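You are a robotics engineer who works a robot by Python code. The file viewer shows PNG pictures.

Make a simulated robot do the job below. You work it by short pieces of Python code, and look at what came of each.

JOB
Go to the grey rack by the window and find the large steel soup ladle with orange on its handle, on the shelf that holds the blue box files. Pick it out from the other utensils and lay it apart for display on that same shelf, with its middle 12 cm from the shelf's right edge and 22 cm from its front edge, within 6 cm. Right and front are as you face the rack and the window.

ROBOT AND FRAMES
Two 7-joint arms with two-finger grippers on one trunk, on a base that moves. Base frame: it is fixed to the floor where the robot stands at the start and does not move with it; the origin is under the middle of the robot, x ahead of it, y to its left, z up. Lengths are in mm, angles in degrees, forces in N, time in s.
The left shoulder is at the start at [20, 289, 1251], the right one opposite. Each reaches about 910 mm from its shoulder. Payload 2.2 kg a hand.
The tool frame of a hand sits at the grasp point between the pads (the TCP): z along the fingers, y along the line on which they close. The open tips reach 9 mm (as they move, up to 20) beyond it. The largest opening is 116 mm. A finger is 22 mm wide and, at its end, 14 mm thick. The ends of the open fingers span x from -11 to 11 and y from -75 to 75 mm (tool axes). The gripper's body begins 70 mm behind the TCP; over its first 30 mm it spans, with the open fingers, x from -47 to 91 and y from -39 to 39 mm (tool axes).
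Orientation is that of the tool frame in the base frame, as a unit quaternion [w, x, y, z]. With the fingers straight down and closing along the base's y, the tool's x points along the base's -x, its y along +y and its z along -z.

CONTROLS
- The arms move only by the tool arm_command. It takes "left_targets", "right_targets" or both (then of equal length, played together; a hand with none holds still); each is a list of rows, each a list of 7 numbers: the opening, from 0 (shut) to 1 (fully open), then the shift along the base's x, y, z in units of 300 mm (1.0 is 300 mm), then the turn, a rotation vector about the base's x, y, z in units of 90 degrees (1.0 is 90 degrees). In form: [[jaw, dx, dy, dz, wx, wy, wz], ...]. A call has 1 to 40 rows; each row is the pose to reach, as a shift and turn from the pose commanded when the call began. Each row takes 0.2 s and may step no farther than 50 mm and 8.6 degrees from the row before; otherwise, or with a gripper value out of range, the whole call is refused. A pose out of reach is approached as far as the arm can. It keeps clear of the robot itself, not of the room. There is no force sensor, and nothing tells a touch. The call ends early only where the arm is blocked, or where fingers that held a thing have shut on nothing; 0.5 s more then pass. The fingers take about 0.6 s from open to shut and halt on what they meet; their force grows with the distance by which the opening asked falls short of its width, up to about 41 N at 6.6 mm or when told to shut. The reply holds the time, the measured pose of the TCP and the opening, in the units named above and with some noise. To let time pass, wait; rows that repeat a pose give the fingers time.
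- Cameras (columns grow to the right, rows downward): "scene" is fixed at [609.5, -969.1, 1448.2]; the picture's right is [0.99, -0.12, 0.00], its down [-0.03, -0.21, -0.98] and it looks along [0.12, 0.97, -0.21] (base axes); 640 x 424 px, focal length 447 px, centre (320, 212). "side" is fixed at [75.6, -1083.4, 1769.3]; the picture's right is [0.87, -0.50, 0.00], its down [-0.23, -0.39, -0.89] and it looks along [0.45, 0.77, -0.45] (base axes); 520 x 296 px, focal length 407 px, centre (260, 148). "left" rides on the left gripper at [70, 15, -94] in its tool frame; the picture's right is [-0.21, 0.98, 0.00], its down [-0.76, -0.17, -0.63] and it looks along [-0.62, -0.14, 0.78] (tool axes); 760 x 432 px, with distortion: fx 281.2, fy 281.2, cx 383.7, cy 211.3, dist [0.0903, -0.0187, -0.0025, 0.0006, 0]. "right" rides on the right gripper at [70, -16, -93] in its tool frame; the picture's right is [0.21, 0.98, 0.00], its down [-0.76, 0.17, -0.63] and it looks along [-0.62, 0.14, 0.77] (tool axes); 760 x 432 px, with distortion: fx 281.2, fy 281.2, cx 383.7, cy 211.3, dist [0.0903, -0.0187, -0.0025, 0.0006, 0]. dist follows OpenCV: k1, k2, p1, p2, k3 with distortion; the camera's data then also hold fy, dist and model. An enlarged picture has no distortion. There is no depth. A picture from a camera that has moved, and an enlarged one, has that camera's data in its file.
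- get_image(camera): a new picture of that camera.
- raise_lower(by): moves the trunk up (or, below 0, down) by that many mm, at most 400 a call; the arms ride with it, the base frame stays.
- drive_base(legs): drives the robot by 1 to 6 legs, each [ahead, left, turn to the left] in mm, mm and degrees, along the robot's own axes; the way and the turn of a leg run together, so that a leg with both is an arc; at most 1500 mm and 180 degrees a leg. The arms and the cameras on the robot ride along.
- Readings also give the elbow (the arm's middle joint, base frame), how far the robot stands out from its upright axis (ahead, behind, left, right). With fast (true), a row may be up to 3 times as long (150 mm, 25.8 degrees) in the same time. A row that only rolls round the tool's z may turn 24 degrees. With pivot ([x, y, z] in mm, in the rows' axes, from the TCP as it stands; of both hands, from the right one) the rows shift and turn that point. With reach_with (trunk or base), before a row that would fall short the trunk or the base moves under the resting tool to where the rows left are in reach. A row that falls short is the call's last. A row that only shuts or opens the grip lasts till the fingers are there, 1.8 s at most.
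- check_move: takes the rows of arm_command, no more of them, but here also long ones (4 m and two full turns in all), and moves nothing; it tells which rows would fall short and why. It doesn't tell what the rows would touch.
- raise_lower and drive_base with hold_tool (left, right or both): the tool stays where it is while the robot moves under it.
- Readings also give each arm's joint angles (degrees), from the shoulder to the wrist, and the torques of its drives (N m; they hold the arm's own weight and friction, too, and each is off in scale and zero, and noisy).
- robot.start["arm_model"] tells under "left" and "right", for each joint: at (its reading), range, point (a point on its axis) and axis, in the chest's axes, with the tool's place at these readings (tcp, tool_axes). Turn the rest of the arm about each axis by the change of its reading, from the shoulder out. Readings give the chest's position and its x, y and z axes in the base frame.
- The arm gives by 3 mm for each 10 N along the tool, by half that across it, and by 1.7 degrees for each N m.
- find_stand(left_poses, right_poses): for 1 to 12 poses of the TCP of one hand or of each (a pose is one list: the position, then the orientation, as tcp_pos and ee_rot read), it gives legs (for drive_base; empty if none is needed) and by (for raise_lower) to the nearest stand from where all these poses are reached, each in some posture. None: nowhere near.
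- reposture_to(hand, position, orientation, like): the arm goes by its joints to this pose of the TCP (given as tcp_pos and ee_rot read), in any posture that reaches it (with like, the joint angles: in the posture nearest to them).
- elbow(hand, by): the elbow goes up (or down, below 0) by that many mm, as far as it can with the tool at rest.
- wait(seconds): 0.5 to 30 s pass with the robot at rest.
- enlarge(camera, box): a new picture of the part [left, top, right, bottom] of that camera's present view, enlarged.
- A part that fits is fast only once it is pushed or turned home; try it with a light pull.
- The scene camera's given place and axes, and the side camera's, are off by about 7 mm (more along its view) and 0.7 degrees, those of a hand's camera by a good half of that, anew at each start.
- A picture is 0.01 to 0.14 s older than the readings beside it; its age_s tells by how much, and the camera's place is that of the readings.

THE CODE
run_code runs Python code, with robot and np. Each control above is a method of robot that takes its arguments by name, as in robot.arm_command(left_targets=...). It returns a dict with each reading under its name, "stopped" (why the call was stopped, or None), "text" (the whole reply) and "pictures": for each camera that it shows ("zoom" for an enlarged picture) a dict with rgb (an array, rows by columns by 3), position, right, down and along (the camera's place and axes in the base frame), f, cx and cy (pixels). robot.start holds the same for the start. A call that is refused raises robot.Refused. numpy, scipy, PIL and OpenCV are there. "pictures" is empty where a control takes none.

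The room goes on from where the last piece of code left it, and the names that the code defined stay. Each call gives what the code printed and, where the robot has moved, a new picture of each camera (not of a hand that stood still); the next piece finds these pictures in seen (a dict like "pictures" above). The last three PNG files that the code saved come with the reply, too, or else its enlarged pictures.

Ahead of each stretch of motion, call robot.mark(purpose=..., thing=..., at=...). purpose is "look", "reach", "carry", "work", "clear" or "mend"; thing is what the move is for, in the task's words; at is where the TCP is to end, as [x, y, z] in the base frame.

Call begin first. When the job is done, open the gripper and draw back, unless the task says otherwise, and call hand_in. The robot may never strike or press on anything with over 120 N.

Request:
begin()

```text
The code runs in /workdir/runs/start0.
clock: 0.0
left_tcp_pos: [392.0, 88.4, 1399.6]
left_ee_rot: [-0.001, 0.0, 1.0, 0.0]
left_width: 114.2
left_joint angles: [149.5, 17.6, 68.6, 87.3, -34.9, -95.4, 61.2]
left_joint torques: [13.79, 1.55, 6.25, -7.9, 0.06, 0.07, -0.09]
left_elbow: [209.4, 373.4, 1551.4]
right_tcp_pos: [402.3, -252.2, 998.4]
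right_ee_rot: [-0.001, 0.0, 1.0, -0.001]
right_width: 114.5
right_joint angles: [142.6, -7.2, 2.0, 124.7, 14.5, -17.9, -7.9]
right_joint torques: [14.49, 1.37, -0.82, -3.64, -0.16, 0.09, -0.09]
right_elbow: [264.9, -244.2, 1518.6]
trunk travel left (down, up): [-394.0, 96.0]
robot x, y, heading: [0.6, -0.4, -0.3]
stands out: [450.0, 275.0, 448.0, 353.0]
chest position: [4.2, -0.1, 1250.1]
chest axes: [[1.0, 0.0, -0.0036], [0.0, 1.0, 0.0], [0.0036, 0.0, 1.0]]
at 0 s; pictures: scene, right, left, side
```

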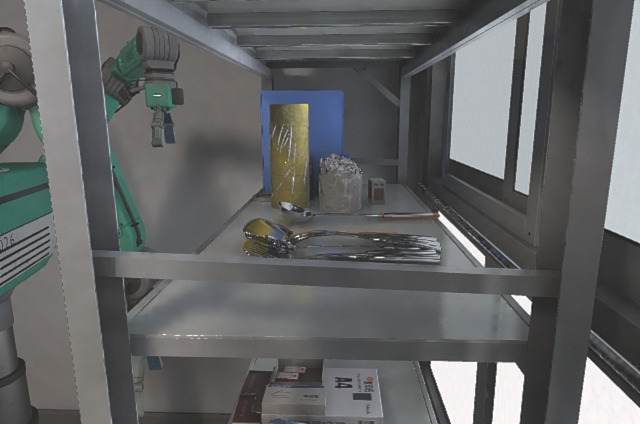

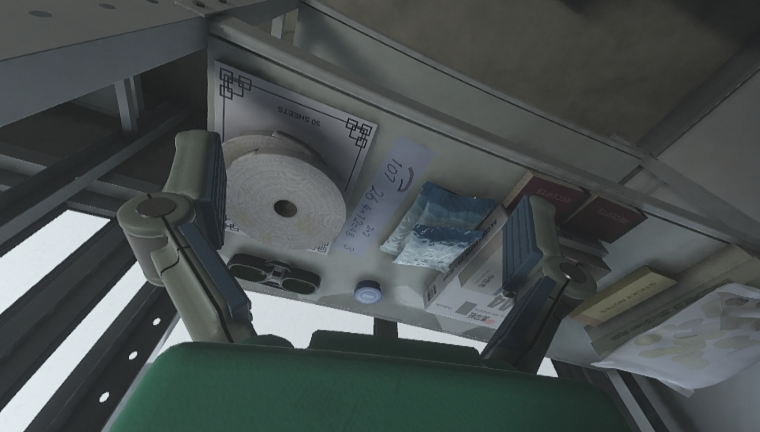

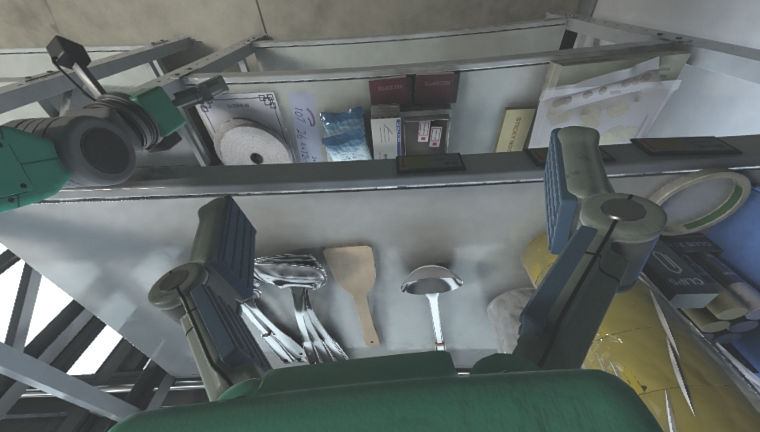

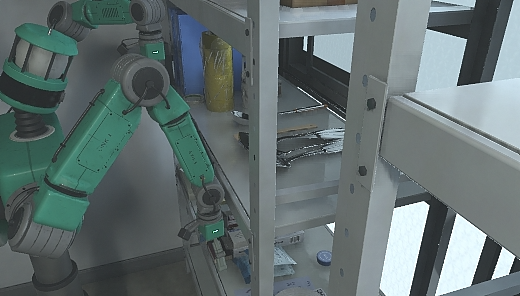

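```python
import numpy as np, cv2
from PIL import Image
S=robot.start
print(S.keys())
for k,p in S['pictures'].items():
    print(k,{a:b for a,b in p.items() if a!='rgb'})
print(S['arm_model'])
P0=S['pictures']
z1=robot.enlarge(camera='scene',box=[220,150,480,290])
z2=robot.enlarge(camera='side',box=[200,70,380,200])
z3=robot.enlarge(camera='left',box=[300,210,540,380])
for z in (z1,z2,z3):
    print({a:b for a,b in z['pictures']['zoom'].items() if a!='rgb'}, z['pictures']['zoom']['rgb'].shape)
```

```text
dict_keys(['stopped', 'text', 'clock', 'left_tcp_pos', 'left_ee_rot', 'left_width', 'left_joint angles', 'left_joint torques', 'left_elbow', 'right_tcp_pos', 'right_ee_rot', 'right_width', 'right_joint angles', 'right_joint torques', 'right_elbow', 'trunk travel left (down, up)', 'robot x, y, heading', 'stands out', 'chest position', 'chest axes', 'pictures', 'arm_model'])
scene {'position': array([ 609.5, -969.1, 1448.2]), 'right': array([ 0.9926, -0.1217,  0.    ]), 'down': array([-0.0259, -0.2109, -0.9772]), 'along': array([ 0.1189,  0.9699, -0.2125]), 'f': 447.2, 'cx': 320.0, 'cy': 212.0, 'age_s': 0.043}
right {'position': array([ 331. , -267.5, 1091.3]), 'right': array([-0.2153,  0.9766, -0.001 ]), 'down': array([0.757 , 0.1676, 0.6316]), 'along': array([ 0.6169,  0.1352, -0.7753]), 'f': 281.2, 'cx': 383.7, 'cy': 211.3, 'fy': 281.2, 'dist': array([ 0.0903, -0.0187, -0.0025,  0.0006,  0.    ]), 'model': 'radial', 'age_s': 0.044}
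left {'position': array([ 322.1,  104.1, 1491.7]), 'right': array([2.136e-01, 9.770e-01, 6.000e-04]), 'down': array([ 0.756 , -0.1657,  0.6332]), 'along': array([ 0.6187, -0.1348, -0.774 ]), 'f': 281.2, 'cx': 383.7, 'cy': 211.3, 'fy': 281.2, 'dist': array([ 0.0903, -0.0187, -0.0025,  0.0006,  0.    ]), 'model': 'radial', 'age_s': 0.041}
side {'position': array([   75.6, -1083.4,  1769.3]), 'right': array([ 0.8658, -0.5004,  0.    ]), 'down': array([-0.2251, -0.3894, -0.8931]), 'along': array([ 0.447 ,  0.7733, -0.4498]), 'f': 406.6, 'cx': 260.0, 'cy': 148.0, 'age_s': 0.023}
{'left': {'at': [149.52, 17.57, 68.57, 87.26, -34.88, -95.43, 61.17], 'range': [[-66.0, 170.0], [-23.0, 147.0], [-147.0, 147.0], [2.0, 144.0], [-164.0, 164.0], [-115.0, 115.0], [-172.0, 172.0]], 'point': [[15.5, 215.6, 1.1], [15.5, 288.6, 1.1], [68.0, 321.5, 91.0], [204.8, 370.7, 302.6], [270.7, 287.7, 338.8], [380.2, 88.5, 361.1], [380.6, 88.4, 306.1]], 'axis': [[0.0, -1.0, 0.0], [-0.8636, 0.0, 0.5041], [-0.4806, -0.3018, -0.8233], [0.7483, 0.3483, -0.5645], [-0.4796, 0.872, -0.0978], [-0.8759, -0.4824, -0.0056], [-0.0064, 0.0001, 1.0]], 'slides': [False, False, False, False, False, False, False], 'tcp': [381.6, 88.4, 153.5], 'tool_axes': [[-1.0, -0.0003, -0.0064], [-0.0003, 1.0, -0.0001], [0.0064, -0.0001, -1.0]]}, 'right': {'at': [142.59, -7.16, 2.05, 124.75, 14.54, -17.87, -7.86], 'range': [[-66.0, 170.0], [-23.0, 147.0], [-147.0, 147.0], [2.0, 144.0], [-164.0, 164.0], [-115.0, 115.0], [-172.0, 172.0]], 'point': [[15.5, -215.6, 1.1], [15.5, -288.6, 1.1], [81.0, -275.0, 87.4], [258.7, -242.1, 269.8], [321.6, -242.8, 177.1], [392.4, -252.3, -39.9], [392.7, -252.3, -94.9]], 'axis': [[0.0, -1.0, 0.0], [0.7965, 0.0, -0.6046], [0.5999, 0.1247, 0.7903], [-0.1038, 0.9916, -0.0776], [0.3099, -0.0419, -0.9498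], [-0.1367, -0.9906, -0.0009], [0.0062, 0.0, -1.0]], 'slides': [False, False, False, False, False, False, False], 'tcp': [393.7, -252.3, -247.5], 'tool_axes': [[-1.0, -0.0001, -0.0062], [-0.0001, 1.0, 0.0], [0.0062, 0.0, -1.0]]}}
{'position': array([ 609.5, -969.1, 1448.2]), 'right': array([ 0.9926, -0.1217,  0.    ]), 'down': array([-0.0259, -0.2109, -0.9772]), 'along': array([ 0.1189,  0.9699, -0.2125]), 'f': 1100.8, 'cx': 246.2, 'cy': 192.3, 'age_s': 0.043} (424, 640, 3)
{'position': array([   75.6, -1083.4,  1769.3]), 'right': array([ 0.8658, -0.5004,  0.    ]), 'down': array([-0.2251, -0.3894, -0.8931]), 'along': array([ 0.447 ,  0.7733, -0.4498]), 'f': 925.9, 'cx': 191.7, 'cy': 177.6, 'age_s': 0.023} (296, 520, 3)
{'position': array([ 322.1,  104.1, 1491.7]), 'right': array([2.136e-01, 9.770e-01, 6.000e-04]), 'down': array([ 0.756 , -0.1657,  0.6332]), 'along': array([ 0.6187, -0.1348, -0.774 ]), 'f': 736.7, 'cx': 289.1, 'cy': 3.2, 'age_s': 0.041} (434, 760, 3)
at 0 s; pictures: 002_zoom.png, 003_zoom.png, 004_zoom.png
```

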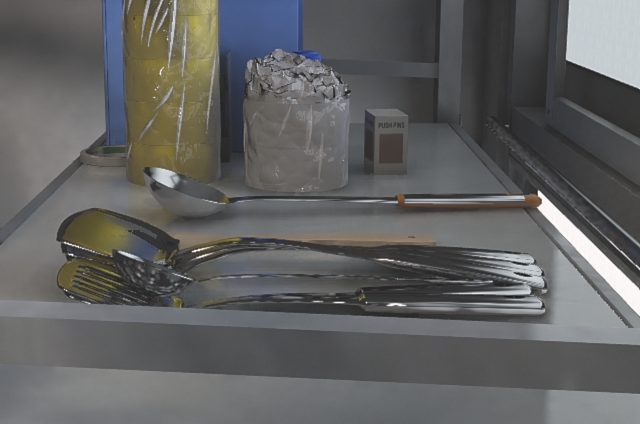

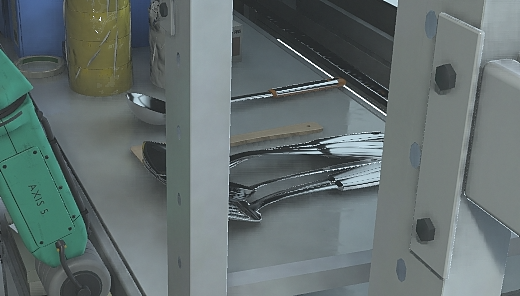

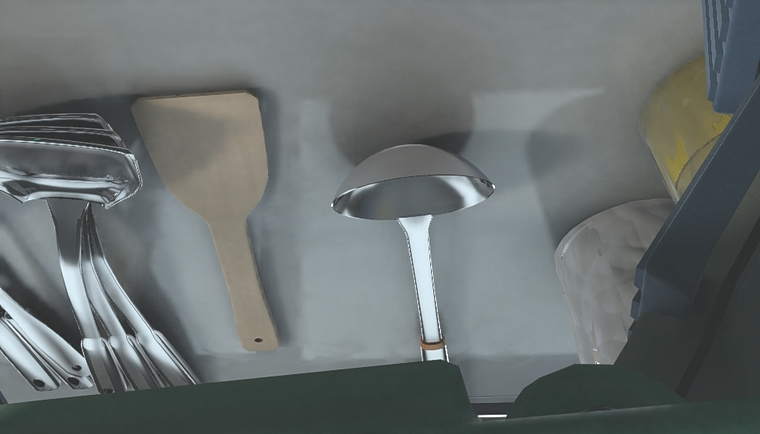

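```python
def ray(p,u,v):
    if 'dist' in p and p.get('dist') is not None:
        K=np.array([[p['f'],0,p['cx']],[0,p.get('fy',p['f']),p['cy']],[0,0,1]])
        x,y=cv2.undistortPointsIter(np.array([[[u,v]]],float),K,np.array(p['dist']),None,None,(3,100,1e-9))[0,0]
    else:
        x,y=(u-p['cx'])/p['f'],(v-p['cy'])/p['f']
    d=p['along']+x*p['right']+y*p['down']
    return np.array(p['position'],float),d/np.linalg.norm(d)
def tri(*rs):
    A=np.zeros((3,3));b=np.zeros(3)
    for o,d in rs:
        M=np.eye(3)-np.outer(d,d);A+=M;b+=M@o
    X=np.linalg.solve(A,b)
    return X.round(1),[round(float(np.linalg.norm(np.cross(X-o,d))),1) for o,d in rs]
def onz(r,z,ax=2):
    o,d=r;return (o+d*(z-o[ax])/d[ax]).round(1)
def proj(p,X):
    v=np.array(X,float)-p['position'];c=np.array([v@p['right'],v@p['down'],v@p['along']])
    if 'dist' in p and p.get('dist') is not None:
        K=np.array([[p['f'],0,p['cx']],[0,p.get('fy',p['f']),p['cy']],[0,0,1]])
        return cv2.projectPoints(c[None],np.zeros(3),np.zeros(3),K,np.array(p['dist']))[0][0,0]
    return np.array([p['cx']+p['f']*c[0]/c[2],p['cy']+p['f']*c[1]/c[2]])
def save(p,n,s=2):
    im=Image.fromarray(p['rgb']);im.resize((im.width*s,im.height*s),Image.LANCZOS).save(n)
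Z1,Z2,Z3=[z['pictures']['zoom'] for z in (z1,z2,z3)]
save(P0['scene'],'a.png');save(P0['left'],'b.png');save(P0['side'],'c.png',3)
```

```text
at 0 s; pictures: a.png, b.png, c.png
```

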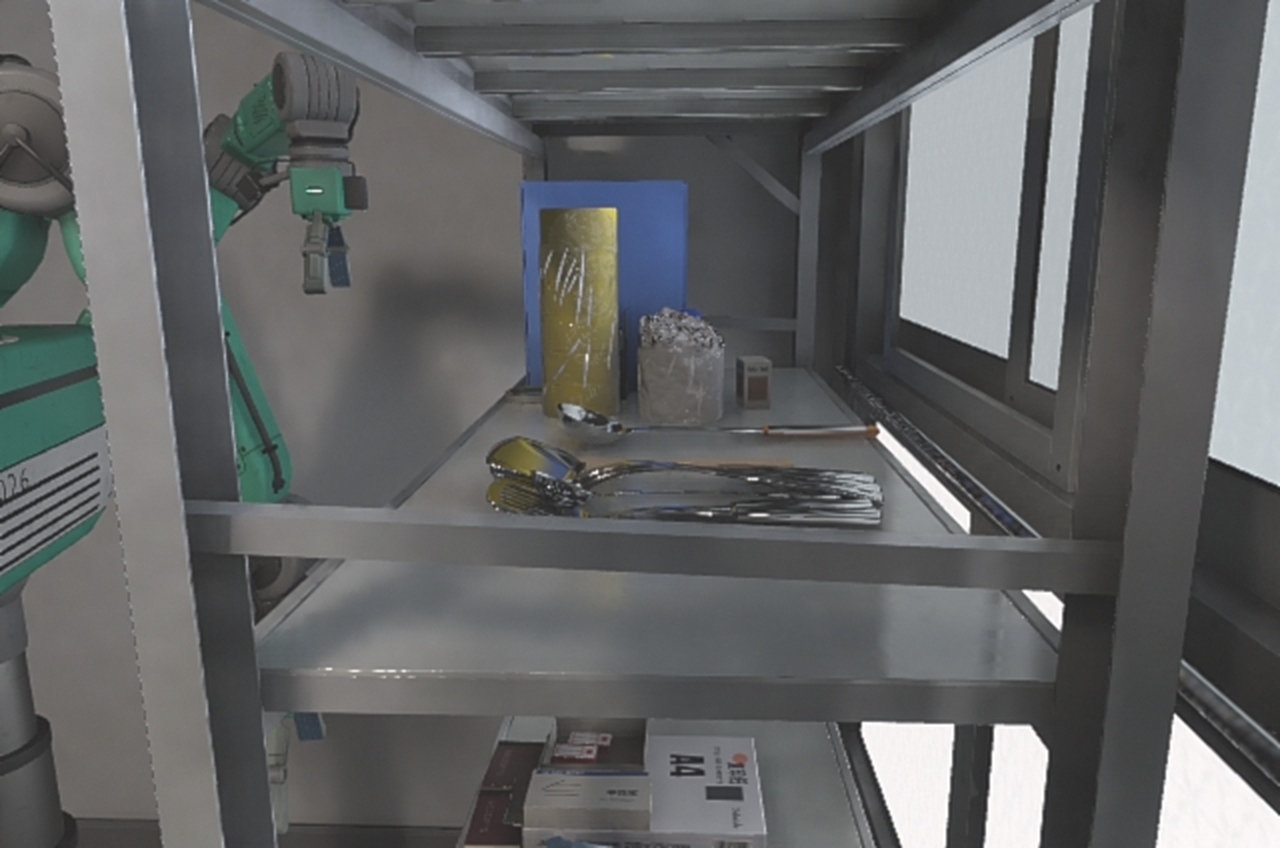

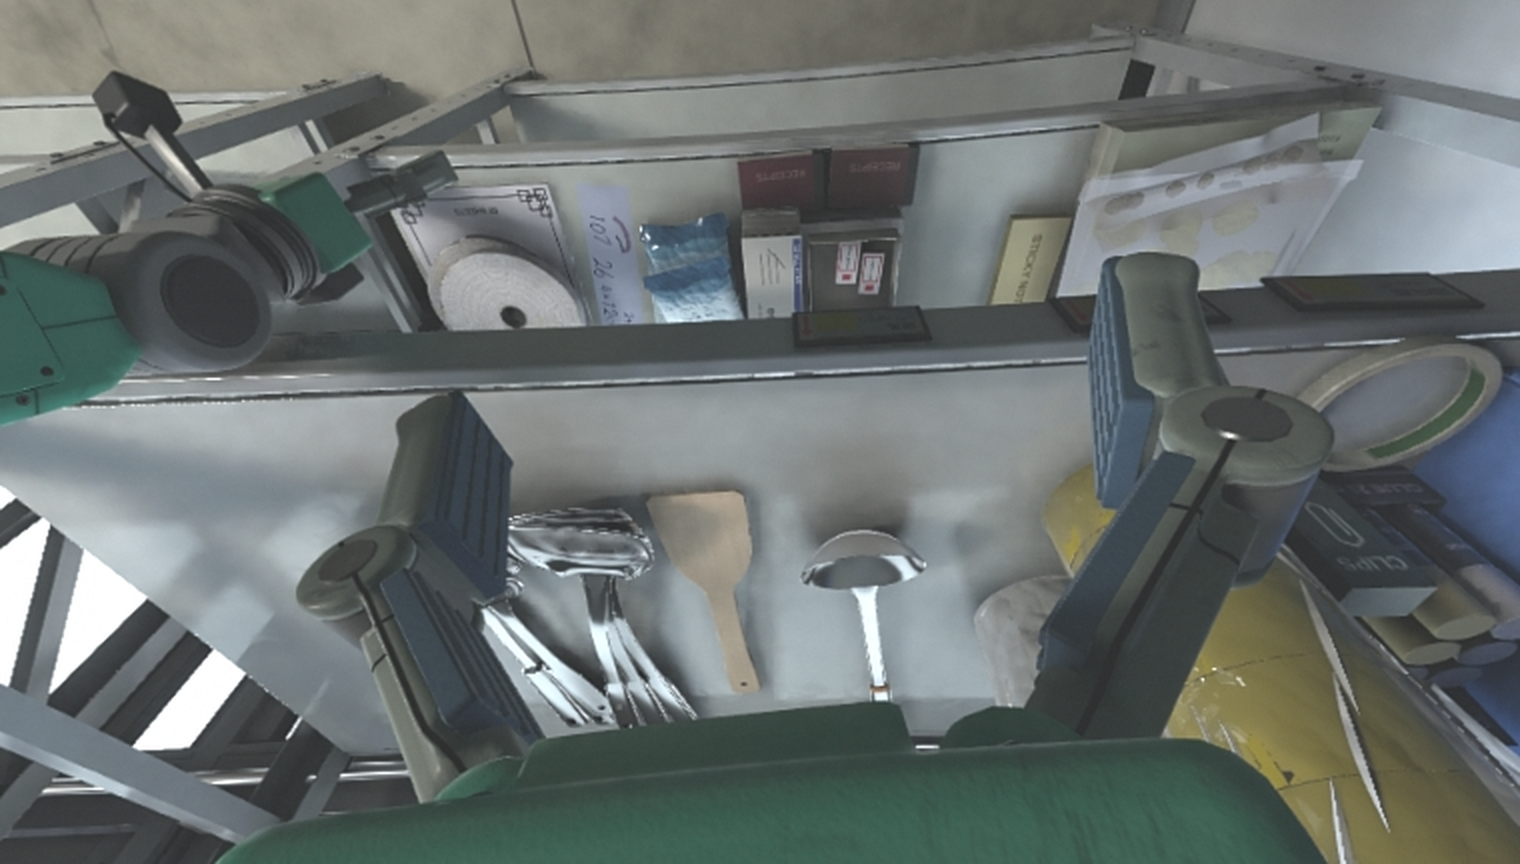

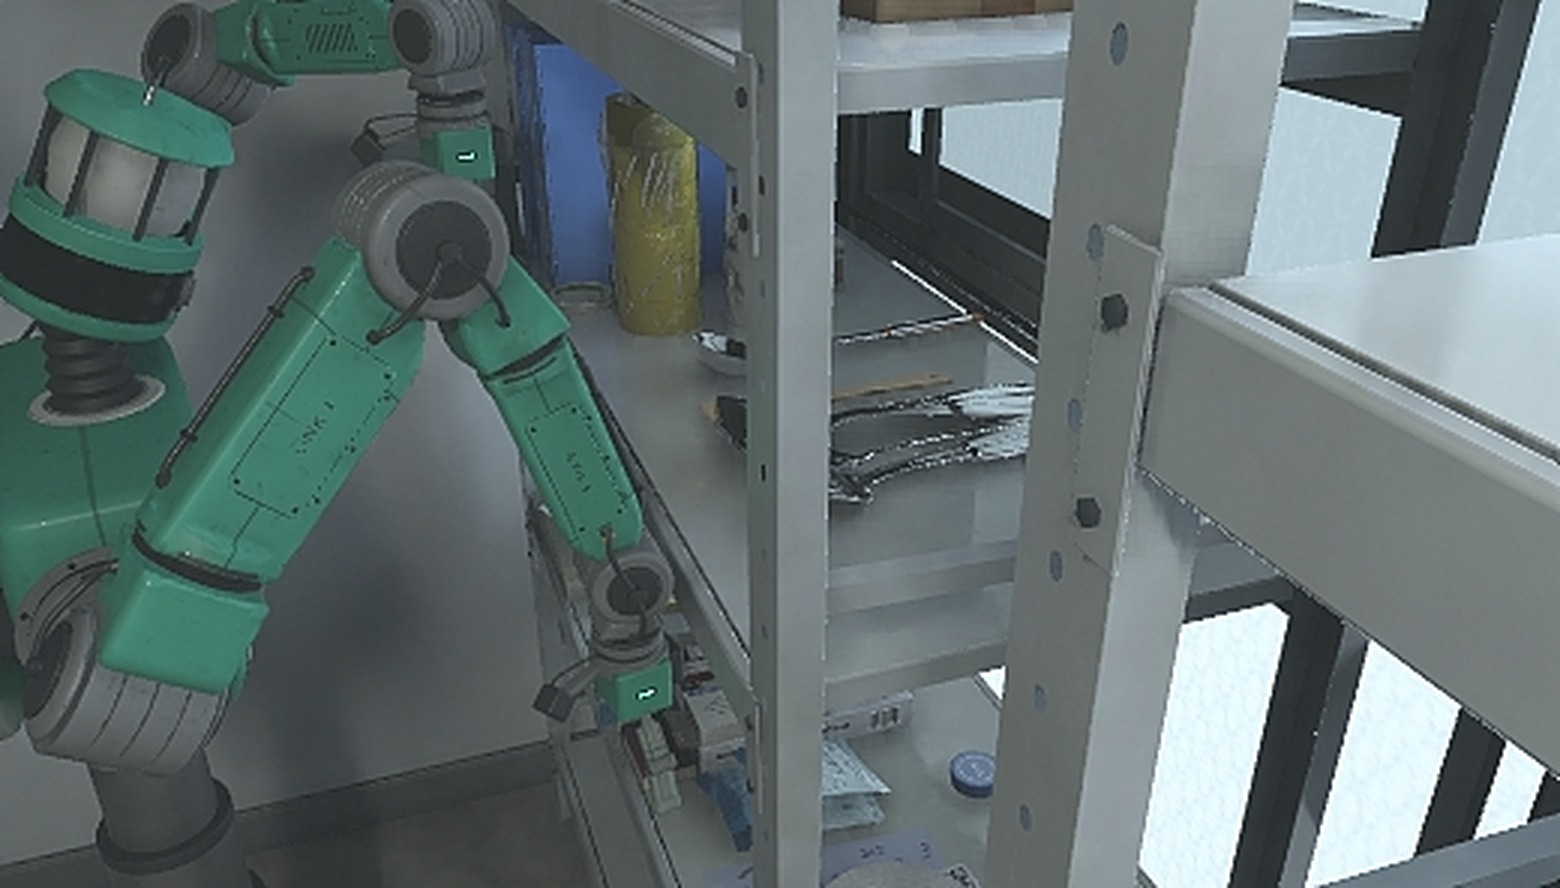

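```python
Z4=robot.enlarge(camera='scene',box=[270,180,376,250])['pictures']['zoom']
Z5=robot.enlarge(camera='scene',box=[350,180,456,250])['pictures']['zoom']
Z6=robot.enlarge(camera='side',box=[265,90,352,140])['pictures']['zoom']
print('ring',tri(ray(Z1,401,201),ray(Z2,273,93),ray(Z3,433,347)))
print('tip',tri(ray(Z1,540,200),ray(Z2,345,82)))
print('spat hole',tri(ray(Z1,412,238),ray(Z2,309,126),ray(Z3,258,340)))
```

```text
ring (array([ 903.6,   89.2, 1208.3]), [8.4, 4.8, 8.4])
tip (array([1030.5,   55.1, 1210.2]), [2.3, 2.3])
spat hole (array([ 877.8,  -45.3, 1203.9]), [7.3, 4.4, 5.8])
at 0 s; pictures: 005_zoom.png, 006_zoom.png, 007_zoom.png
```

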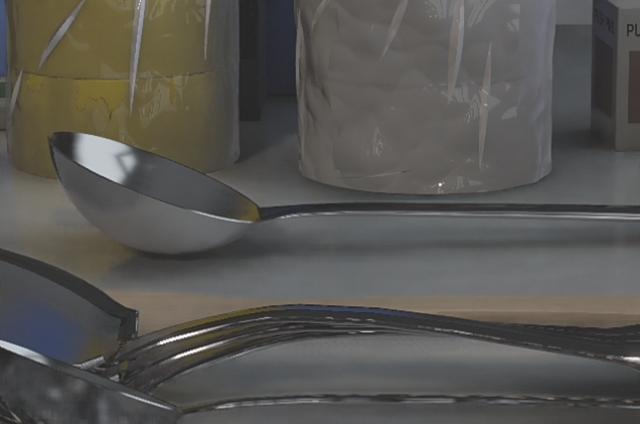

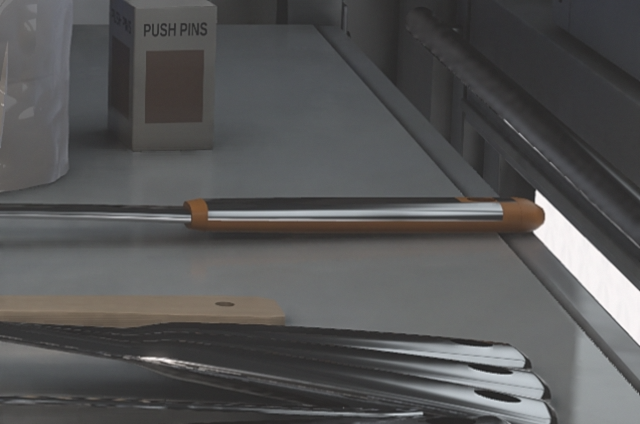

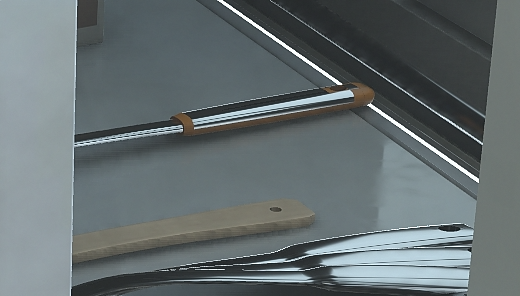

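```python
Z7=robot.enlarge(camera='scene',box=[80,240,260,360])['pictures']['zoom']
Z8=robot.enlarge(camera='scene',box=[420,250,600,370])['pictures']['zoom']
Z9=robot.enlarge(camera='scene',box=[100,70,230,156])['pictures']['zoom']
```

```text
at 0 s; pictures: 008_zoom.png, 009_zoom.png, 010_zoom.png
```

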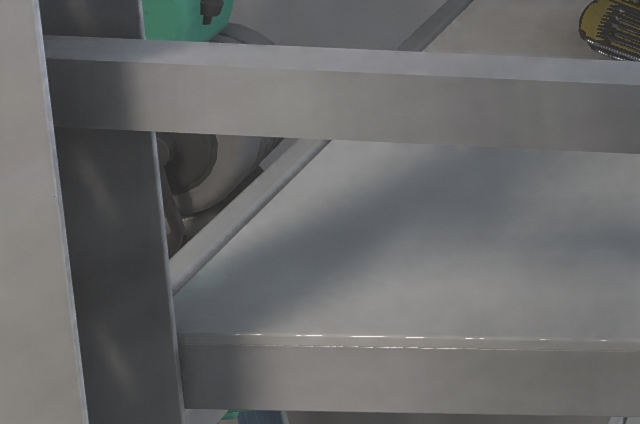

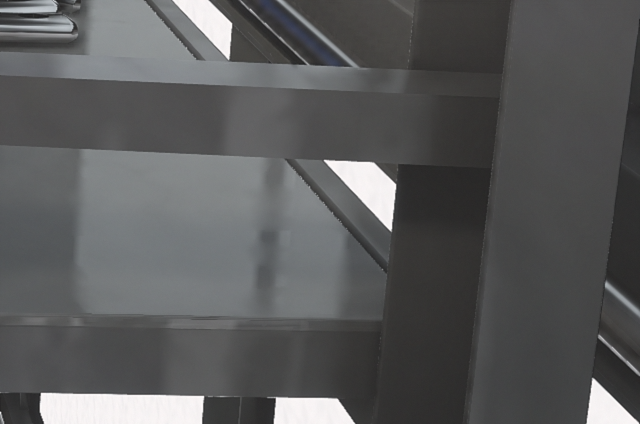

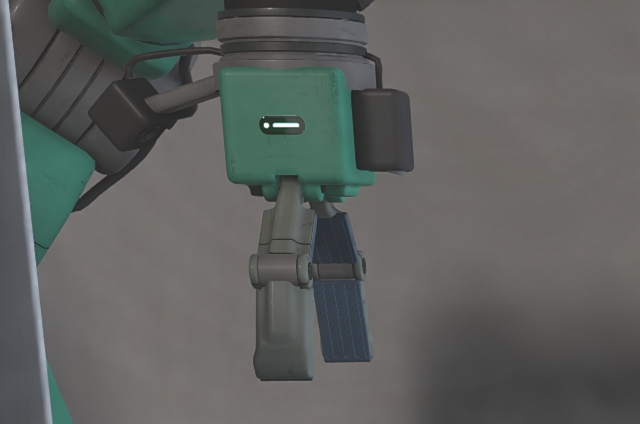

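```python
Z10=robot.enlarge(camera='side',box=[170,170,350,272])['pictures']['zoom']
Z11=robot.enlarge(camera='left',box=[0,170,260,420])['pictures']['zoom']
Z12=robot.enlarge(camera='side',box=[200,90,290,160])['pictures']['zoom']
```

```text
at 0 s; pictures: 011_zoom.png, 012_zoom.png, 013_zoom.png
```

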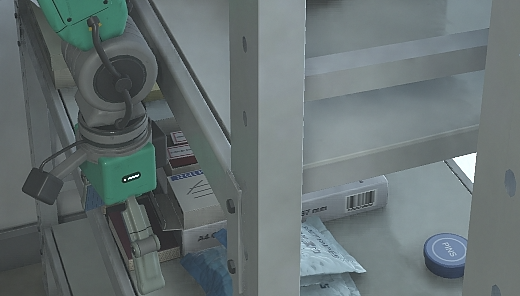

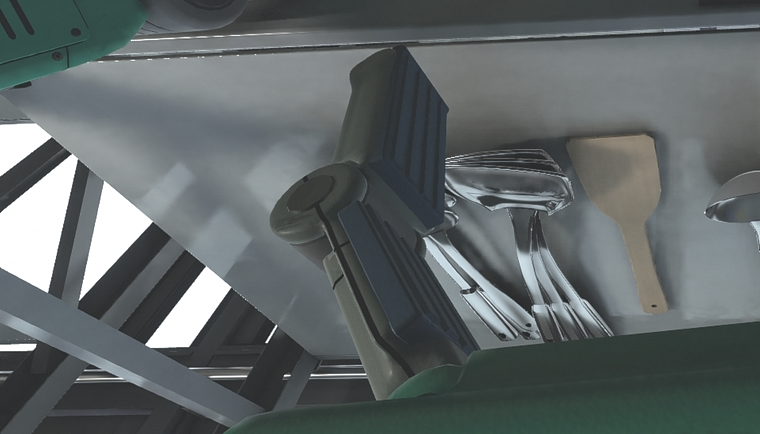

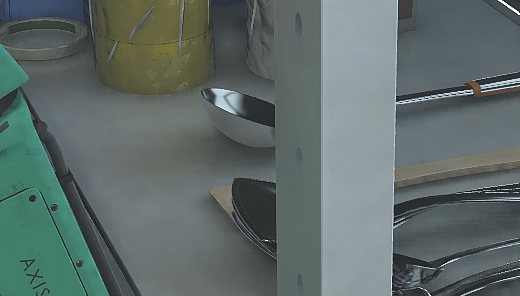

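```python
from scipy.optimize import least_squares
from scipy.spatial.transform import Rotation as R
cams=['scene','side','left']
def corr(r,c):
    o,d=r;return o+c[:3],R.from_rotvec(np.radians(c[3:])).apply(d)
pts={'ring':[('scene',ray(Z5,196,209)),('side',ray(Z6,183,121)),('left',ray(Z3,433,347))],
'hole':[('scene',ray(Z5,225,304)),('side',ray(Z6,276,209)),('left',ray(Z3,258,340))],
'tip':[('scene',ray(Z5,545,215)),('side',ray(Z6,375,96))],
'rim':[('scene',ray(Z4,50,135)),('side',ray(Z12,203,94)),('left',ray(Z3,412,175))],
'neck':[('scene',ray(Z4,260,211)),('left',ray(Z3,415,217))],
'spatc':[('side',ray(Z12,209,191)),('left',ray(Z3,252,93))],
}
known=[('scene',ray(Z9,285,380),[392,88.4-68,1390.6]),('scene',ray(Z9,349,362),[392,88.4+57,1390.6]),('side',ray(Z10,153,291),[402.3,-252.2-68,989.4])]
# lines on shelf top
lines={'frontin':[('scene',ray(Z7,176,294)),('scene',ray(Z7,329,142)),('scene',ray(Z7,472,2)),('scene',ray(Z1,82,165)),('left',ray(Z11,100,61)),('left',ray(Z11,750,31)),('left',ray(P0['left'],540,182)),('side',ray(Z12,138,294)),('side',ray(Z10,228,137))],
'backin':[('scene',ray(Z8,386,272)),('scene',ray(Z8,147,2)),('scene',ray(Z5,316,27)),('scene',ray(Z5,638,392)),('side',ray(Z6,476,199)),('side',ray(Z6,200,2)),('left',ray(Z11,330,358))],
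'right':[('scene',ray(Z7,240,346)),('scene',ray(Z7,630,351)),('scene',ray(Z8,370,331)),('left',ray(Z11,40,128)),('left',ray(Z11,232,289)),('left',ray(Z11,305,350)),('side',ray(Z10,305,168)),('side',ray(Z10,476,128))]}
names=list(pts)
X0=np.array([tri(*[r for c,r in pts[n]])[0] for n in names])
def unpack(x):
    C={c:x[6*i:6*i+6] for i,c in enumerate(cams)};X=x[18:18+3*len(names)].reshape(-1,3);return C,X,x[-5:]
def res(x):
    C,X,(zs,xf,xb,yr,yaw)=unpack(x);out=[]
    for c in cams:
        s=0.55 if c=='left' else 1
        out+=list(C[c][:3]/(5*s))+list(C[c][3:]/(0.45*s))
    for n,Xn in zip(names,X):
        for c,r in pts[n]:
            o,d=corr(r,C[c]);v=Xn-o;out+=list(np.cross(v/np.linalg.norm(v),d)/0.002)
    for c,r,Xn in known:
        o,d=corr(r,C[c]);v=np.array(Xn)-o;out+=list(np.cross(v/np.linalg.norm(v),d)/0.002)
    ex=np.array([np.cos(yaw),np.sin(yaw),0]);ey=np.array([-np.sin(yaw),np.cos(yaw),0])
    for n,L in lines.items():
        p0,dl={'frontin':(ex*xf,ey),'backin':(ex*xb,ey),'right':(ey*yr,ex)}[n];p0=p0+[0,0,zs]
        for c,r in L:
            o,d=corr(r,C[c]);nn=np.cross(p0-o,dl);nn/=np.linalg.norm(nn);out.append(nn@d/0.002)
    return np.array(out)
sol=least_squares(res,np.r_[np.zeros(18),X0.ravel(),1195,480,1020,-380,0],x_scale='jac')
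C,X,sh=unpack(sol.x)
print({k:v.round(2) for k,v in C.items()});print(dict(zip(names,X.round(1))));print(sh, sol.cost);print(sol.fun.round(1))
print(np.sqrt(np.diag(np.linalg.inv(sol.jac.T@sol.jac)))[18:].round(2))
```

```text
{'scene': array([ 5.68,  0.75,  6.56,  0.07,  0.22, -0.03]), 'side': array([ 0.67,  0.93, -0.  , -0.06, -0.25,  0.25]), 'left': array([-1.79, -0.39,  0.22,  0.12,  0.21, -0.33])}
{'ring': array([ 901.6,   88.5, 1213.9]), 'hole': array([ 875.9,  -45.8, 1207.2]), 'tip': array([1042.8,   71. , 1209.2]), 'rim': array([ 642. ,   98.4, 1248. ]), 'neck': array([ 727.3,   94.5, 1215.3]), 'spatc': array([ 606.3,   18.8, 1204.5])}
[ 1.19801853e+03  5.01898315e+02  1.00185183e+03 -3.75376403e+02
 -1.66635693e-01] 7.926966020756589
[ 1.1  0.1  1.3  0.2  0.5 -0.1  0.1  0.2 -0.  -0.1 -0.5  0.6 -0.7 -0.1
  0.1  0.5  0.9 -1.3 -0.4  0.2  0.4 -0.6  0.4 -0.2  0.  -0.6  0.1  0.4
 -0.1 -0.  -0.1 -0.1 -0.3  0.1  0.3 -0.   0.2 -0.1 -0.1 -0.2  0.3  0.1
  0.5 -0.2 -0.9  0.9 -0.4  0.1 -0.1  0.6 -0.1  0.4 -0.1 -0.2 -0.   0.2
 -0.  -0.   0.   0.  -0.  -0.   0.  -0.4 -0.   0.5 -0.3 -0.1 -0.5  0.
 -0.   0.  -0.1 -0.3 -0.1  0.   0.2  0.1  0.1  0.  -0.2 -0.4 -0.1  0.2
 -0.2  0.2  0.1  1.3  0.7  0.1 -0.3 -0.  -0.3 -0.6  0.2 -0.1]
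[ 3.25  3.49  2.29  2.89  3.16  2.17  7.17 12.54  4.56  2.32  2.95  2.06
  2.74  3.13  2.25  2.82  2.78  2.92  1.79  1.58  3.42  3.35  0.  ]
at 0 s; pictures: none, as the robot has not moved
```

```python
zs,uf,ub,wr,yaw=sh
ex=np.array([np.cos(yaw),np.sin(yaw),0]);ey=np.array([-np.sin(yaw),np.cos(yaw),0]);ez=np.array([0,0,1.])
def uw(X):return np.array([X@ex,X@ey,X[2]]).round(1)
def xyz(u,w,z):return u*ex+w*ey+z*ez
def hit(c,p,px,n,val):
    o,d=corr(ray(p,*px),C[c]);return o+d*(val-o@n)/(d@n)
sc=P0['scene'];sd=P0['side'];lf=P0['left']
def pr(n,*a):X=hit(*a);print(n,X.round(1),uw(X))
pr('front outer','scene',Z7,(172,259),ez,zs);pr('front outer','scene',Z7,(298,140),ez,zs)
pr('front outer','left',Z11,(600,22),ez,zs)
for px in [(95,0),(180,40),(262,77)]:pr('upper beam bottom','scene',sc,px,ex,485)
for px in [(250,62),(200,22)]:pr('upper beam bottom side','side',sd,px,ex,485)
pr('rib','scene',sc,(208,27),ex,502);pr('rib','scene',sc,(238,46),ex,502)
pr('post inner','scene',Z7,(176,330),ez,zs)
pr('rail top','scene',Z7,(300,46),ey,wr);pr('rail bot','scene',Z7,(300,138),ey,wr-25)
pr('white roll front','scene',Z4,(425,194),ez,zs);pr('white L','scene',Z4,(298,172),ez,zs);pr('white R','scene',Z4,(552,172),ez,zs)
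pr('white edge','left',Z3,(556,250),ez,zs)
pr('white top','scene',Z1,(290,50),np.array([0,1,0]),240)
pr('yellow front','scene',Z1,(170,188),ez,zs);pr('yellow top','scene',sc,(290,104),np.array([0,1,0]),240)
pr('yellow','side',Z12,(150,95),ez,zs);pr('yellow edge','left',Z3,(642,125),ez,zs)
for px in [(430,235),(495,335),(535,340),(612,335),(450,165),(570,190)]:pr('utens','left',Z11,px,ez,zs+10)
for px in [(60,285),(180,305),(545,315)]:pr('utens','scene',Z1,px,ez,zs+3)
pr('utens','side',Z2,(255,222),ez,zs+3);pr('utens','side',Z2,(378,186),ez,zs+3)
pr('utens top','scene',Z1,(95,208),np.array([0,1,0]),-90)
pr('spat','left',Z3,(268,180),ez,zs+5)
pr('floor post','left',lf,(268,37),ez,0);pr('floor post2','left',lf,(191,39),ez,0);pr('floor post left','left',lf,(550,15),ez,0)
print('target',xyz(715,wr+120,zs))
```

```text
front outer [ 428.3 -388.2 1198. ] [ 486.7 -311.8 1198. ]
front outer [ 448.4 -265.1 1198. ] [ 486.1 -187.1 1198. ]
front outer [ 497.5   11.4 1198. ] [ 488.8   93.8 1198. ]
upper beam bottom [ 426.7 -387.1 1585.1] [ 485.  -311.  1585.1]
upper beam bottom [ 473.  -111.8 1584.8] [ 485.   -31.8 1584.8]
upper beam bottom [ 613.2  721.9 1589.7] [ 485.   813.6 1589.7]
upper beam bottom side [ 415.1 -456.2 1582.3] [ 485.  -381.1 1582.3]
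upper beam bottom side [ 480.9  -64.8 1588.3] [ 485.    15.9 1588.3]
rib [ 509.8    4.7 1627.9] [ 502.    89.2 1627.9]
rib [ 554.5  270.4 1630.3] [ 502.   358.6 1630.3]
post inner [ 446.2 -447.  1198. ] [ 514.1 -366.8 1198. ]
rail top [ 498.7 -464.5 1302.6] [ 568.8 -375.4 1302.6]
rail bot [ 502.5 -490.5 1280.9] [ 576.9 -400.4 1280.9]
white roll front [ 813.5  199.6 1198. ] [ 769.1  331.7 1198. ]
white L [ 762.9  255.6 1198. ] [ 710.   378.6 1198. ]
white R [ 880.   238.9 1198. ] [ 828.2  381.6 1198. ]
white edge [ 813.7  186.6 1198. ] [ 771.4  319.  1198. ]
white top [ 812.3  240.  1350.5] [ 761.2  371.4 1350.5]
yellow front [ 676.9  242.2 1198. ] [ 627.4  351.1 1198. ]
yellow top [ 684.6  240.  1483.5] [ 635.3  350.2 1483.5]
yellow [ 657.   240.5 1198. ] [ 608.   346.1 1198. ]
yellow edge [ 690.2  236.  1198. ] [ 641.5  347.2 1198. ]
utens [ 689.5 -221.7 1208. ] [ 716.7 -104.2 1208. ]
utens [ 901.3 -253.7 1208. ] [ 930.9 -100.7 1208. ]
utens [ 925.2 -211.1 1208. ] [ 947.4  -54.7 1208. ]
utens [ 933.5 -113.4 1208. ] [ 939.3   43.  1208. ]
utens [ 600.4 -152.7 1208. ] [ 617.5  -51.  1208. ]
utens [ 654.3  -65.9 1208. ] [ 656.1   43.5 1208. ]
utens [ 570.3 -126.9 1201. ] [ 583.5  -30.5 1201. ]
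utens [ 660.6 -190.  1201. ] [ 683.   -77.8 1201. ]
utens [ 918.4 -248.1 1201. ] [ 946.9  -92.3 1201. ]
utens [ 648.1 -247.1 1201. ] [ 680.1 -136.2 1201. ]
utens [ 846.7 -245.7 1201. ] [ 875.8 -101.8 1201. ]
utens top [ 598.9  -90.  1253.7] [ 605.5   10.6 1253.7]
spat [ 685.5    8.6 1203. ] [ 674.6  122.2 1203. ]
floor post [ 423.5 -441.1    0. ] [ 490.8 -364.8    0. ]
floor post2 [ 368.  -771.8    0. ] [ 490.9 -700.     0. ]
floor post left [621.4 755.3   0. ] [487.5 847.9   0. ]
target [ 662.73792698 -370.43291903 1198.0185346 ]
at 0 s; pictures: none, as the robot has not moved
```

```python
def Rtool(yawdeg,tilt):
    return R.from_euler('z',yawdeg,degrees=True)*R.from_euler('y',-tilt,degrees=True)*R.from_quat([0,1,0,0])
def q(r):x,y,z,w=r.as_quat();return [w,x,y,z]
def rq(qq):w,x,y,z=qq;return R.from_quat([x,y,z,w])
Rg=Rtool(-2,20);Rp=Rtool(-9.5,20);print(Rg.as_matrix().round(2))
G=np.array([838,91,1216.]);Pl=xyz(707,-255,1216)
fs=robot.find_stand(left_poses=[list(G)+q(Rg),list(G+[0,0,75])+q(Rg),list(Pl+[0,0,75])+q(Rp),list(Pl)+q(Rp)])
print(fs['text'])
p0=np.array(S['left_tcp_pos']);r0=rq(S['left_ee_rot'])
def row(j,p,r,p0,r0):return [j]+list((np.array(p)-p0)/300)+list((r*r0.inv()).as_rotvec(degrees=True)/90)
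cm=robot.check_move(left_targets=[row(.6,[520,95,1290],Rg,p0,r0),row(.6,[700,95,1290],Rg,p0,r0)])
print(cm)
cm=robot.check_move(left_targets=[row(.6,[520,95,1290],Rg,p0,r0),row(.6,[700,95,1290],Rg,p0,r0),row(.6,G,Rg,p0,r0)])
print(cm['text'])
Z13=robot.enlarge(camera='side',box=[0,0,260,148])['pictures']['zoom']
Z14=robot.enlarge(camera='scene',box=[80,10,280,160])['pictures']['zoom']
```

```text
[[-0.94  0.03  0.34]
 [ 0.03  1.   -0.01]
 [-0.34  0.   -0.94]]
legs: [[150.0, -150.0, 0.0], [0.0, 0.0, -30.0]]
by: 0.0
{'stopped': None, 'text': 'every row is in reach', 'every row is in reach': '', 'pictures': {}}
left hand would fall short: row 3 (row 3: the arm is stretched; short by 117.0 mm and 0.0 degrees; no clear posture reaches the last pose from here; it does with the base 200.0 mm ahead and 0.0 to the left; with reach_with the robot looks for a place from which the rows are in reach)
at 0 s; pictures: scene, side, 017_zoom.png, 018_zoom.png
```

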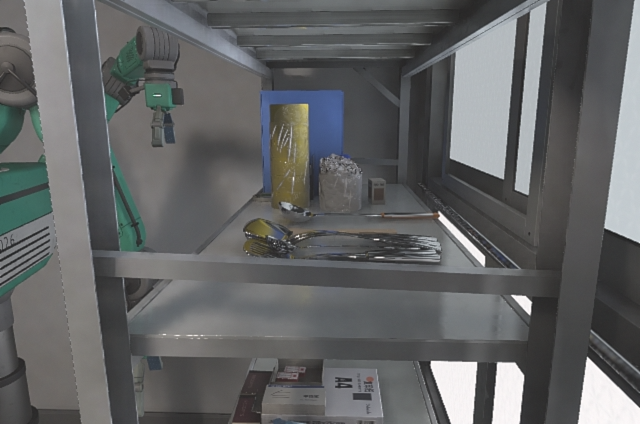

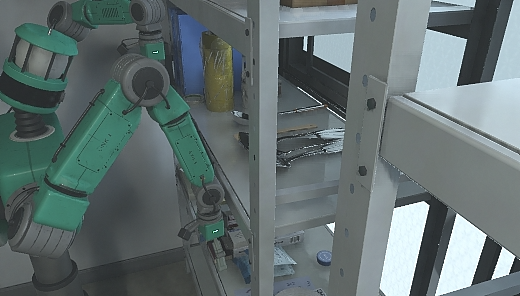

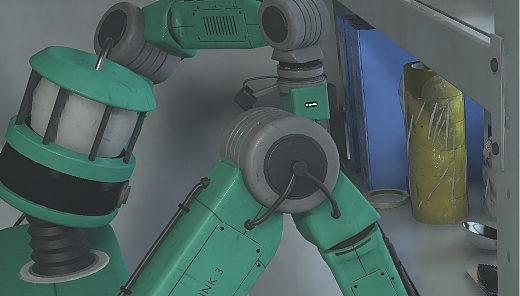

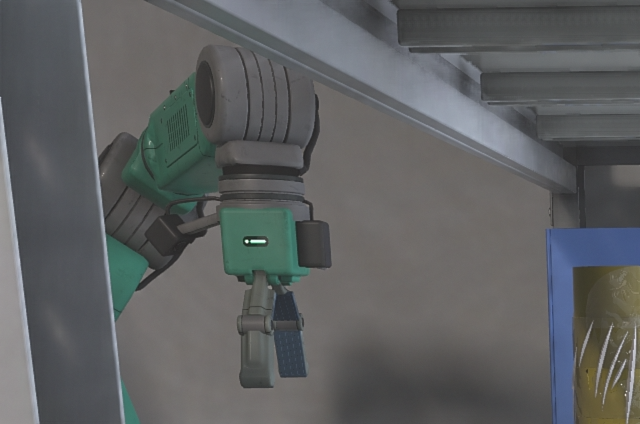

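```python
robot.mark(purpose='reach',thing='large steel soup ladle with orange on its handle',at=[838,91,1216])
r=robot.drive_base(legs=[[27,-180,-34]])
print(r['text'])
```

```text
clock: 2.7
left_tcp_pos: [346.8, -324.0, 1400.2]
left_ee_rot: [0.0, 0.291, 0.957, 0.001]
left_width: 114.2
left_joint angles: [149.5, 17.5, 68.6, 87.2, -34.8, -95.5, 61.1]
left_joint torques: [14.02, 2.25, 6.23, -7.46, -0.01, 0.06, -0.11]
left_elbow: [353.1, 13.9, 1549.6]
right_tcp_pos: [164.7, -613.6, 998.4]
right_ee_rot: [-0.001, 0.291, 0.957, 0.001]
right_width: 114.5
right_joint angles: [142.6, -7.1, 2.0, 124.7, 14.5, -18.0, -7.9]
right_joint torques: [14.72, 1.25, -0.38, -3.5, -0.13, 0.12, -0.08]
right_elbow: [58.0, -526.9, 1519.6]
trunk travel left (down, up): [-394.0, 96.0]
robot x, y, heading: [-27.5, -173.2, -33.9]
stands out: [450.0, 310.0, 446.0, 353.0]
chest position: [-23.6, -179.7, 1249.7]
chest axes: [[0.8298, -0.558, -0.0035], [0.558, 0.8298, 0.0007], [0.0026, -0.0025, 1.0]]
at 3 s; pictures: scene, right, left, side
```

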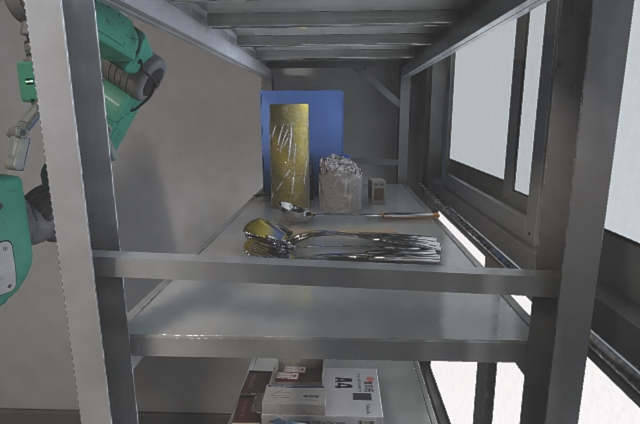

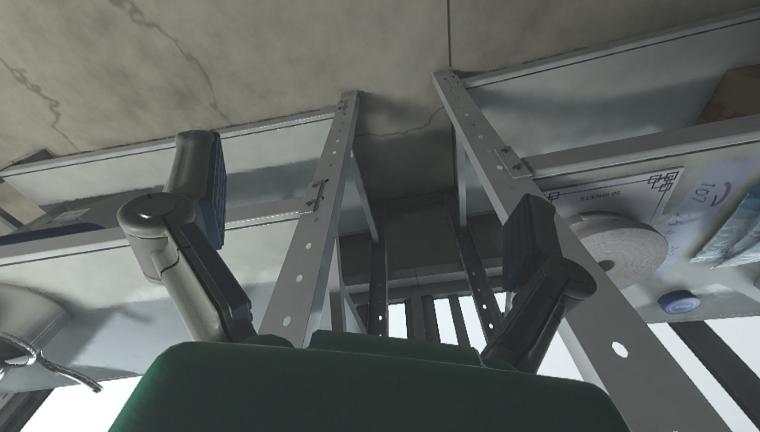

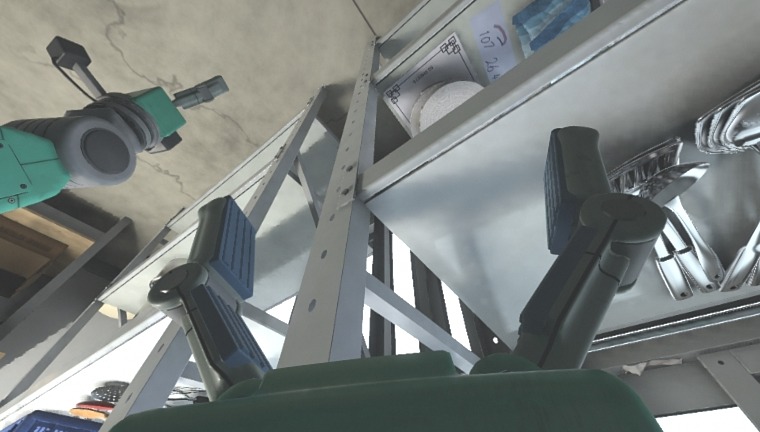

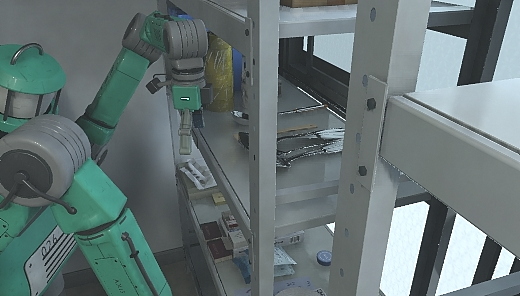

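```python
L1=seen['left']
for px in [(365,203),(450,148),(600,60),(420,262),(500,338),(610,180),(680,296)]:
    print(px,uw(onz(ray(L1,*px),zs)))
from scipy.interpolate import PchipInterpolator
def path(cur,wps,vmax=38,ramp=3):
    # wps: [x,y,z,yaw,tilt,jaw]; first is present pose
    W=np.array(wps,float);d=np.r_[0,np.cumsum(np.linalg.norm(np.diff(W[:,:3],axis=0),axis=1))]
    f=PchipInterpolator(d,W);ss=np.linspace(0,d[-1],600);F=f(ss)
    al=np.r_[0,np.cumsum(np.linalg.norm(np.diff(F[:,:3],axis=0),axis=1))]
    n=2
    while True:
        v=np.minimum(1,np.minimum(np.arange(1,n+1),np.arange(n,0,-1))/(ramp+1))
        if v.sum()*vmax>=al[-1]:break
        n+=1
    Q=f(np.interp(np.cumsum(v)/v.sum()*al[-1],al,ss))
    p0=W[0,:3];r0=Rtool(W[0,3],W[0,4])
    return [row(float(np.clip(a[5],0,1)),a[:3],Rtool(a[3],a[4]),p0,r0) for a in Q],Q
cur=r
rows,Q=path(cur,[list(cur['left_tcp_pos'])+[-33.85,0,1],[430,-245,1312,-25,12,.85],[560,-118,1296,-13,20,.65],[715,45,1290,-4,20,.45],[808,92,1275,-2,20,.42]])
for a in Q:
    w=a[:3]-207*Rtool(a[3],a[4]).apply([0,0,1]);print(a.round(1),uw(w))
print(robot.check_move(left_targets=rows)['text'])
p0=np.array(cur['left_tcp_pos']);r0=Rtool(-33.85,0)
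print(robot.check_move(left_targets=rows+[row(.4,[838,91,1224],Rg,p0,r0),row(0,[820,85,1305],Rg,p0,r0),row(0,Pl+[0,0,90],Rp,p0,r0),row(0,Pl,Rp,p0,r0)])['text'])
```

```text
(365, 203) [ 505.2 -374.2 1198. ]
(450, 148) [ 502.2 -247.  1198. ]
(600, 60) [ 507.6 -100.6 1198. ]
(420, 262) [ 648.6 -378.7 1198. ]
(500, 338) [ 942.7 -372.3 1198. ]
(610, 180) [ 654.8 -118.3 1198. ]
(680, 296) [ 967.1  -81.3 1198. ]
[ 3.5110e+02 -3.2000e+02  1.3932e+03 -3.3400e+01  8.0000e-01  1.0000e+00] [ 396.6 -256.1 1600.2]
[ 3.6000e+02 -3.1170e+02  1.3794e+03 -3.2400e+01  2.5000e+00  1.0000e+00] [ 398.5 -244.2 1586.2]
[ 3.7380e+02 -2.9870e+02  1.3594e+03 -3.0800e+01  4.8000e+00  9.0000e-01] [ 401.9 -226.2 1565.7]
[ 3.9390e+02 -2.7950e+02  1.3354e+03 -2.8700e+01  7.9000e+00  9.0000e-01] [ 408.1 -201.  1540.5]
[ 4.1690e+02 -2.5760e+02  1.3172e+03 -2.6300e+01  1.0700e+01  9.0000e-01] [ 417.1 -173.8 1520.6]
[ 4.4270e+02 -2.3280e+02  1.3091e+03 -2.3700e+01  1.3200e+01  8.0000e-01] [ 429.5 -144.6 1510.7]
[ 4.6890e+02 -2.0750e+02  1.3045e+03 -2.1100e+01  1.5400e+01  8.0000e-01] [ 442.9 -115.8 1504. ]
[ 4.9520e+02 -1.8210e+02  1.3012e+03 -1.8500e+01  1.7400e+01  7.0000e-01] [ 457.3  -87.7 1498.6]
[ 5.2140e+02 -1.5650e+02  1.2987e+03 -1.6100e+01  1.9000e+01  7.0000e-01] [ 473.2  -60.1 1494.4]
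[ 5.4750e+02 -1.3060e+02  1.2968e+03 -1.3900e+01  1.9900e+01  7.0000e-01] [ 491.4  -32.6 1491.4]
[ 5.7300e+02 -1.0430e+02  1.2953e+03 -1.2100e+01  2.0000e+01  6.0000e-01] [ 511.7   -4.7 1489.8]
[ 5.9730e+02 -7.6700e+01  1.2943e+03 -1.0300e+01  2.0000e+01  6.0000e-01] [ 530.9   24.4 1488.8]
[ 6.2090e+02 -4.8600e+01  1.2936e+03 -8.7000e+00  2.0000e+01  6.0000e-01] [ 549.5   54.1 1488.1]
[ 6.447e+02 -2.060e+01  1.293e+03 -7.200e+00  2.000e+01  5.000e-01] [ 568.4   83.7 1487.5]
[ 6.6960e+02  6.4000e+00  1.2922e+03 -5.8000e+00  2.0000e+01  5.0000e-01] [ 588.7  112.8 1486.7]
[ 6.967e+02  3.120e+01  1.291e+03 -4.600e+00  2.000e+01  5.000e-01] [ 611.3  140.3 1485.5]
[ 7.265e+02  5.250e+01  1.289e+03 -3.700e+00  2.000e+01  4.000e-01] [ 637.3  165.  1483.5]
[ 7.5830e+02  7.0300e+01  1.2844e+03 -2.9000e+00  2.0000e+01  4.0000e-01] [ 665.8  186.8 1478.9]
[ 7.8290e+02  8.1800e+01  1.2799e+03 -2.4000e+00  2.0000e+01  4.0000e-01] [ 688.2  201.7 1474.4]
[ 7.9960e+02  8.8700e+01  1.2766e+03 -2.1000e+00  2.0000e+01  4.0000e-01] [ 703.6  211.  1471.1]
[ 8.080e+02  9.200e+01  1.275e+03 -2.000e+00  2.000e+01  4.000e-01] [ 711.4  215.4 1469.5]
every row is in reach
every row is in reach
at 3 s; pictures: scene, side
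```

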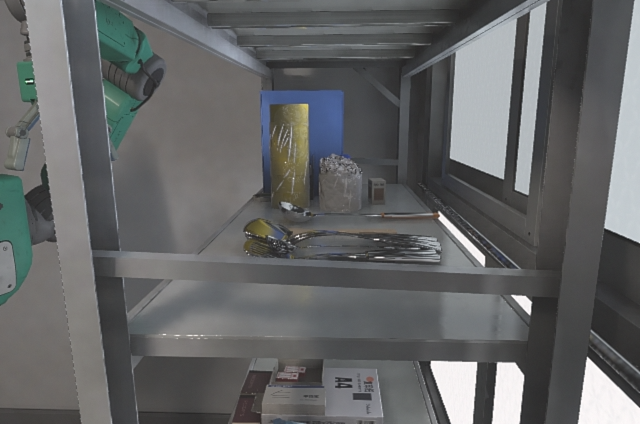

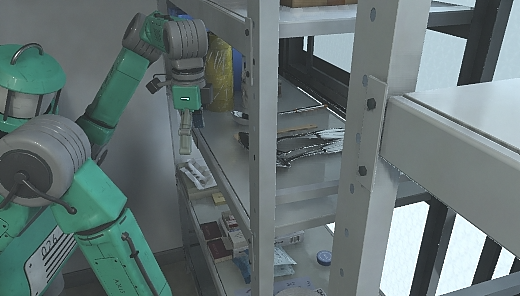

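```python
np.set_printoptions(suppress=True)
robot.mark(purpose='reach',thing='large steel soup ladle with orange on its handle',at=[838,91,1224])
r=robot.arm_command(left_targets=rows)
print(r['text'])
```

```text
clock: 8.1
left_tcp_pos: [808.4, 94.8, 1276.0]
left_ee_rot: [0.172, 0.019, 0.985, -0.001]
left_width: 48.1
left_joint angles: [144.1, 61.1, 42.7, 65.4, -79.4, -84.3, 27.2]
left_joint torques: [15.12, -9.93, 9.21, -2.63, -0.31, 0.25, -0.05]
left_elbow: [436.2, 233.3, 1396.1]
right_tcp_pos: [165.4, -610.1, 998.6]
right_ee_rot: [-0.001, 0.291, 0.957, 0.0]
right_width: 114.5
right_joint angles: [142.5, -6.8, 1.9, 124.7, 14.4, -17.9, -8.1]
right_joint torques: [14.45, 0.99, -0.6, -3.87, -0.2, 0.08, -0.11]
right_elbow: [57.4, -525.1, 1519.0]
left joints allow a turn about the tool's z of: [200.0, -140.0]
trunk travel left (down, up): [-394.0, 96.0]
robot x, y, heading: [-27.1, -172.7, -33.9]
stands out: [574.0, 312.0, 732.0, 349.0]
chest position: [-20.0, -175.8, 1250.3]
chest axes: [[0.8299, -0.5579, -0.0036], [0.5579, 0.8299, -0.003], [0.0047, 0.0004, 1.0]]
at 8 s; pictures: scene, left, side
```

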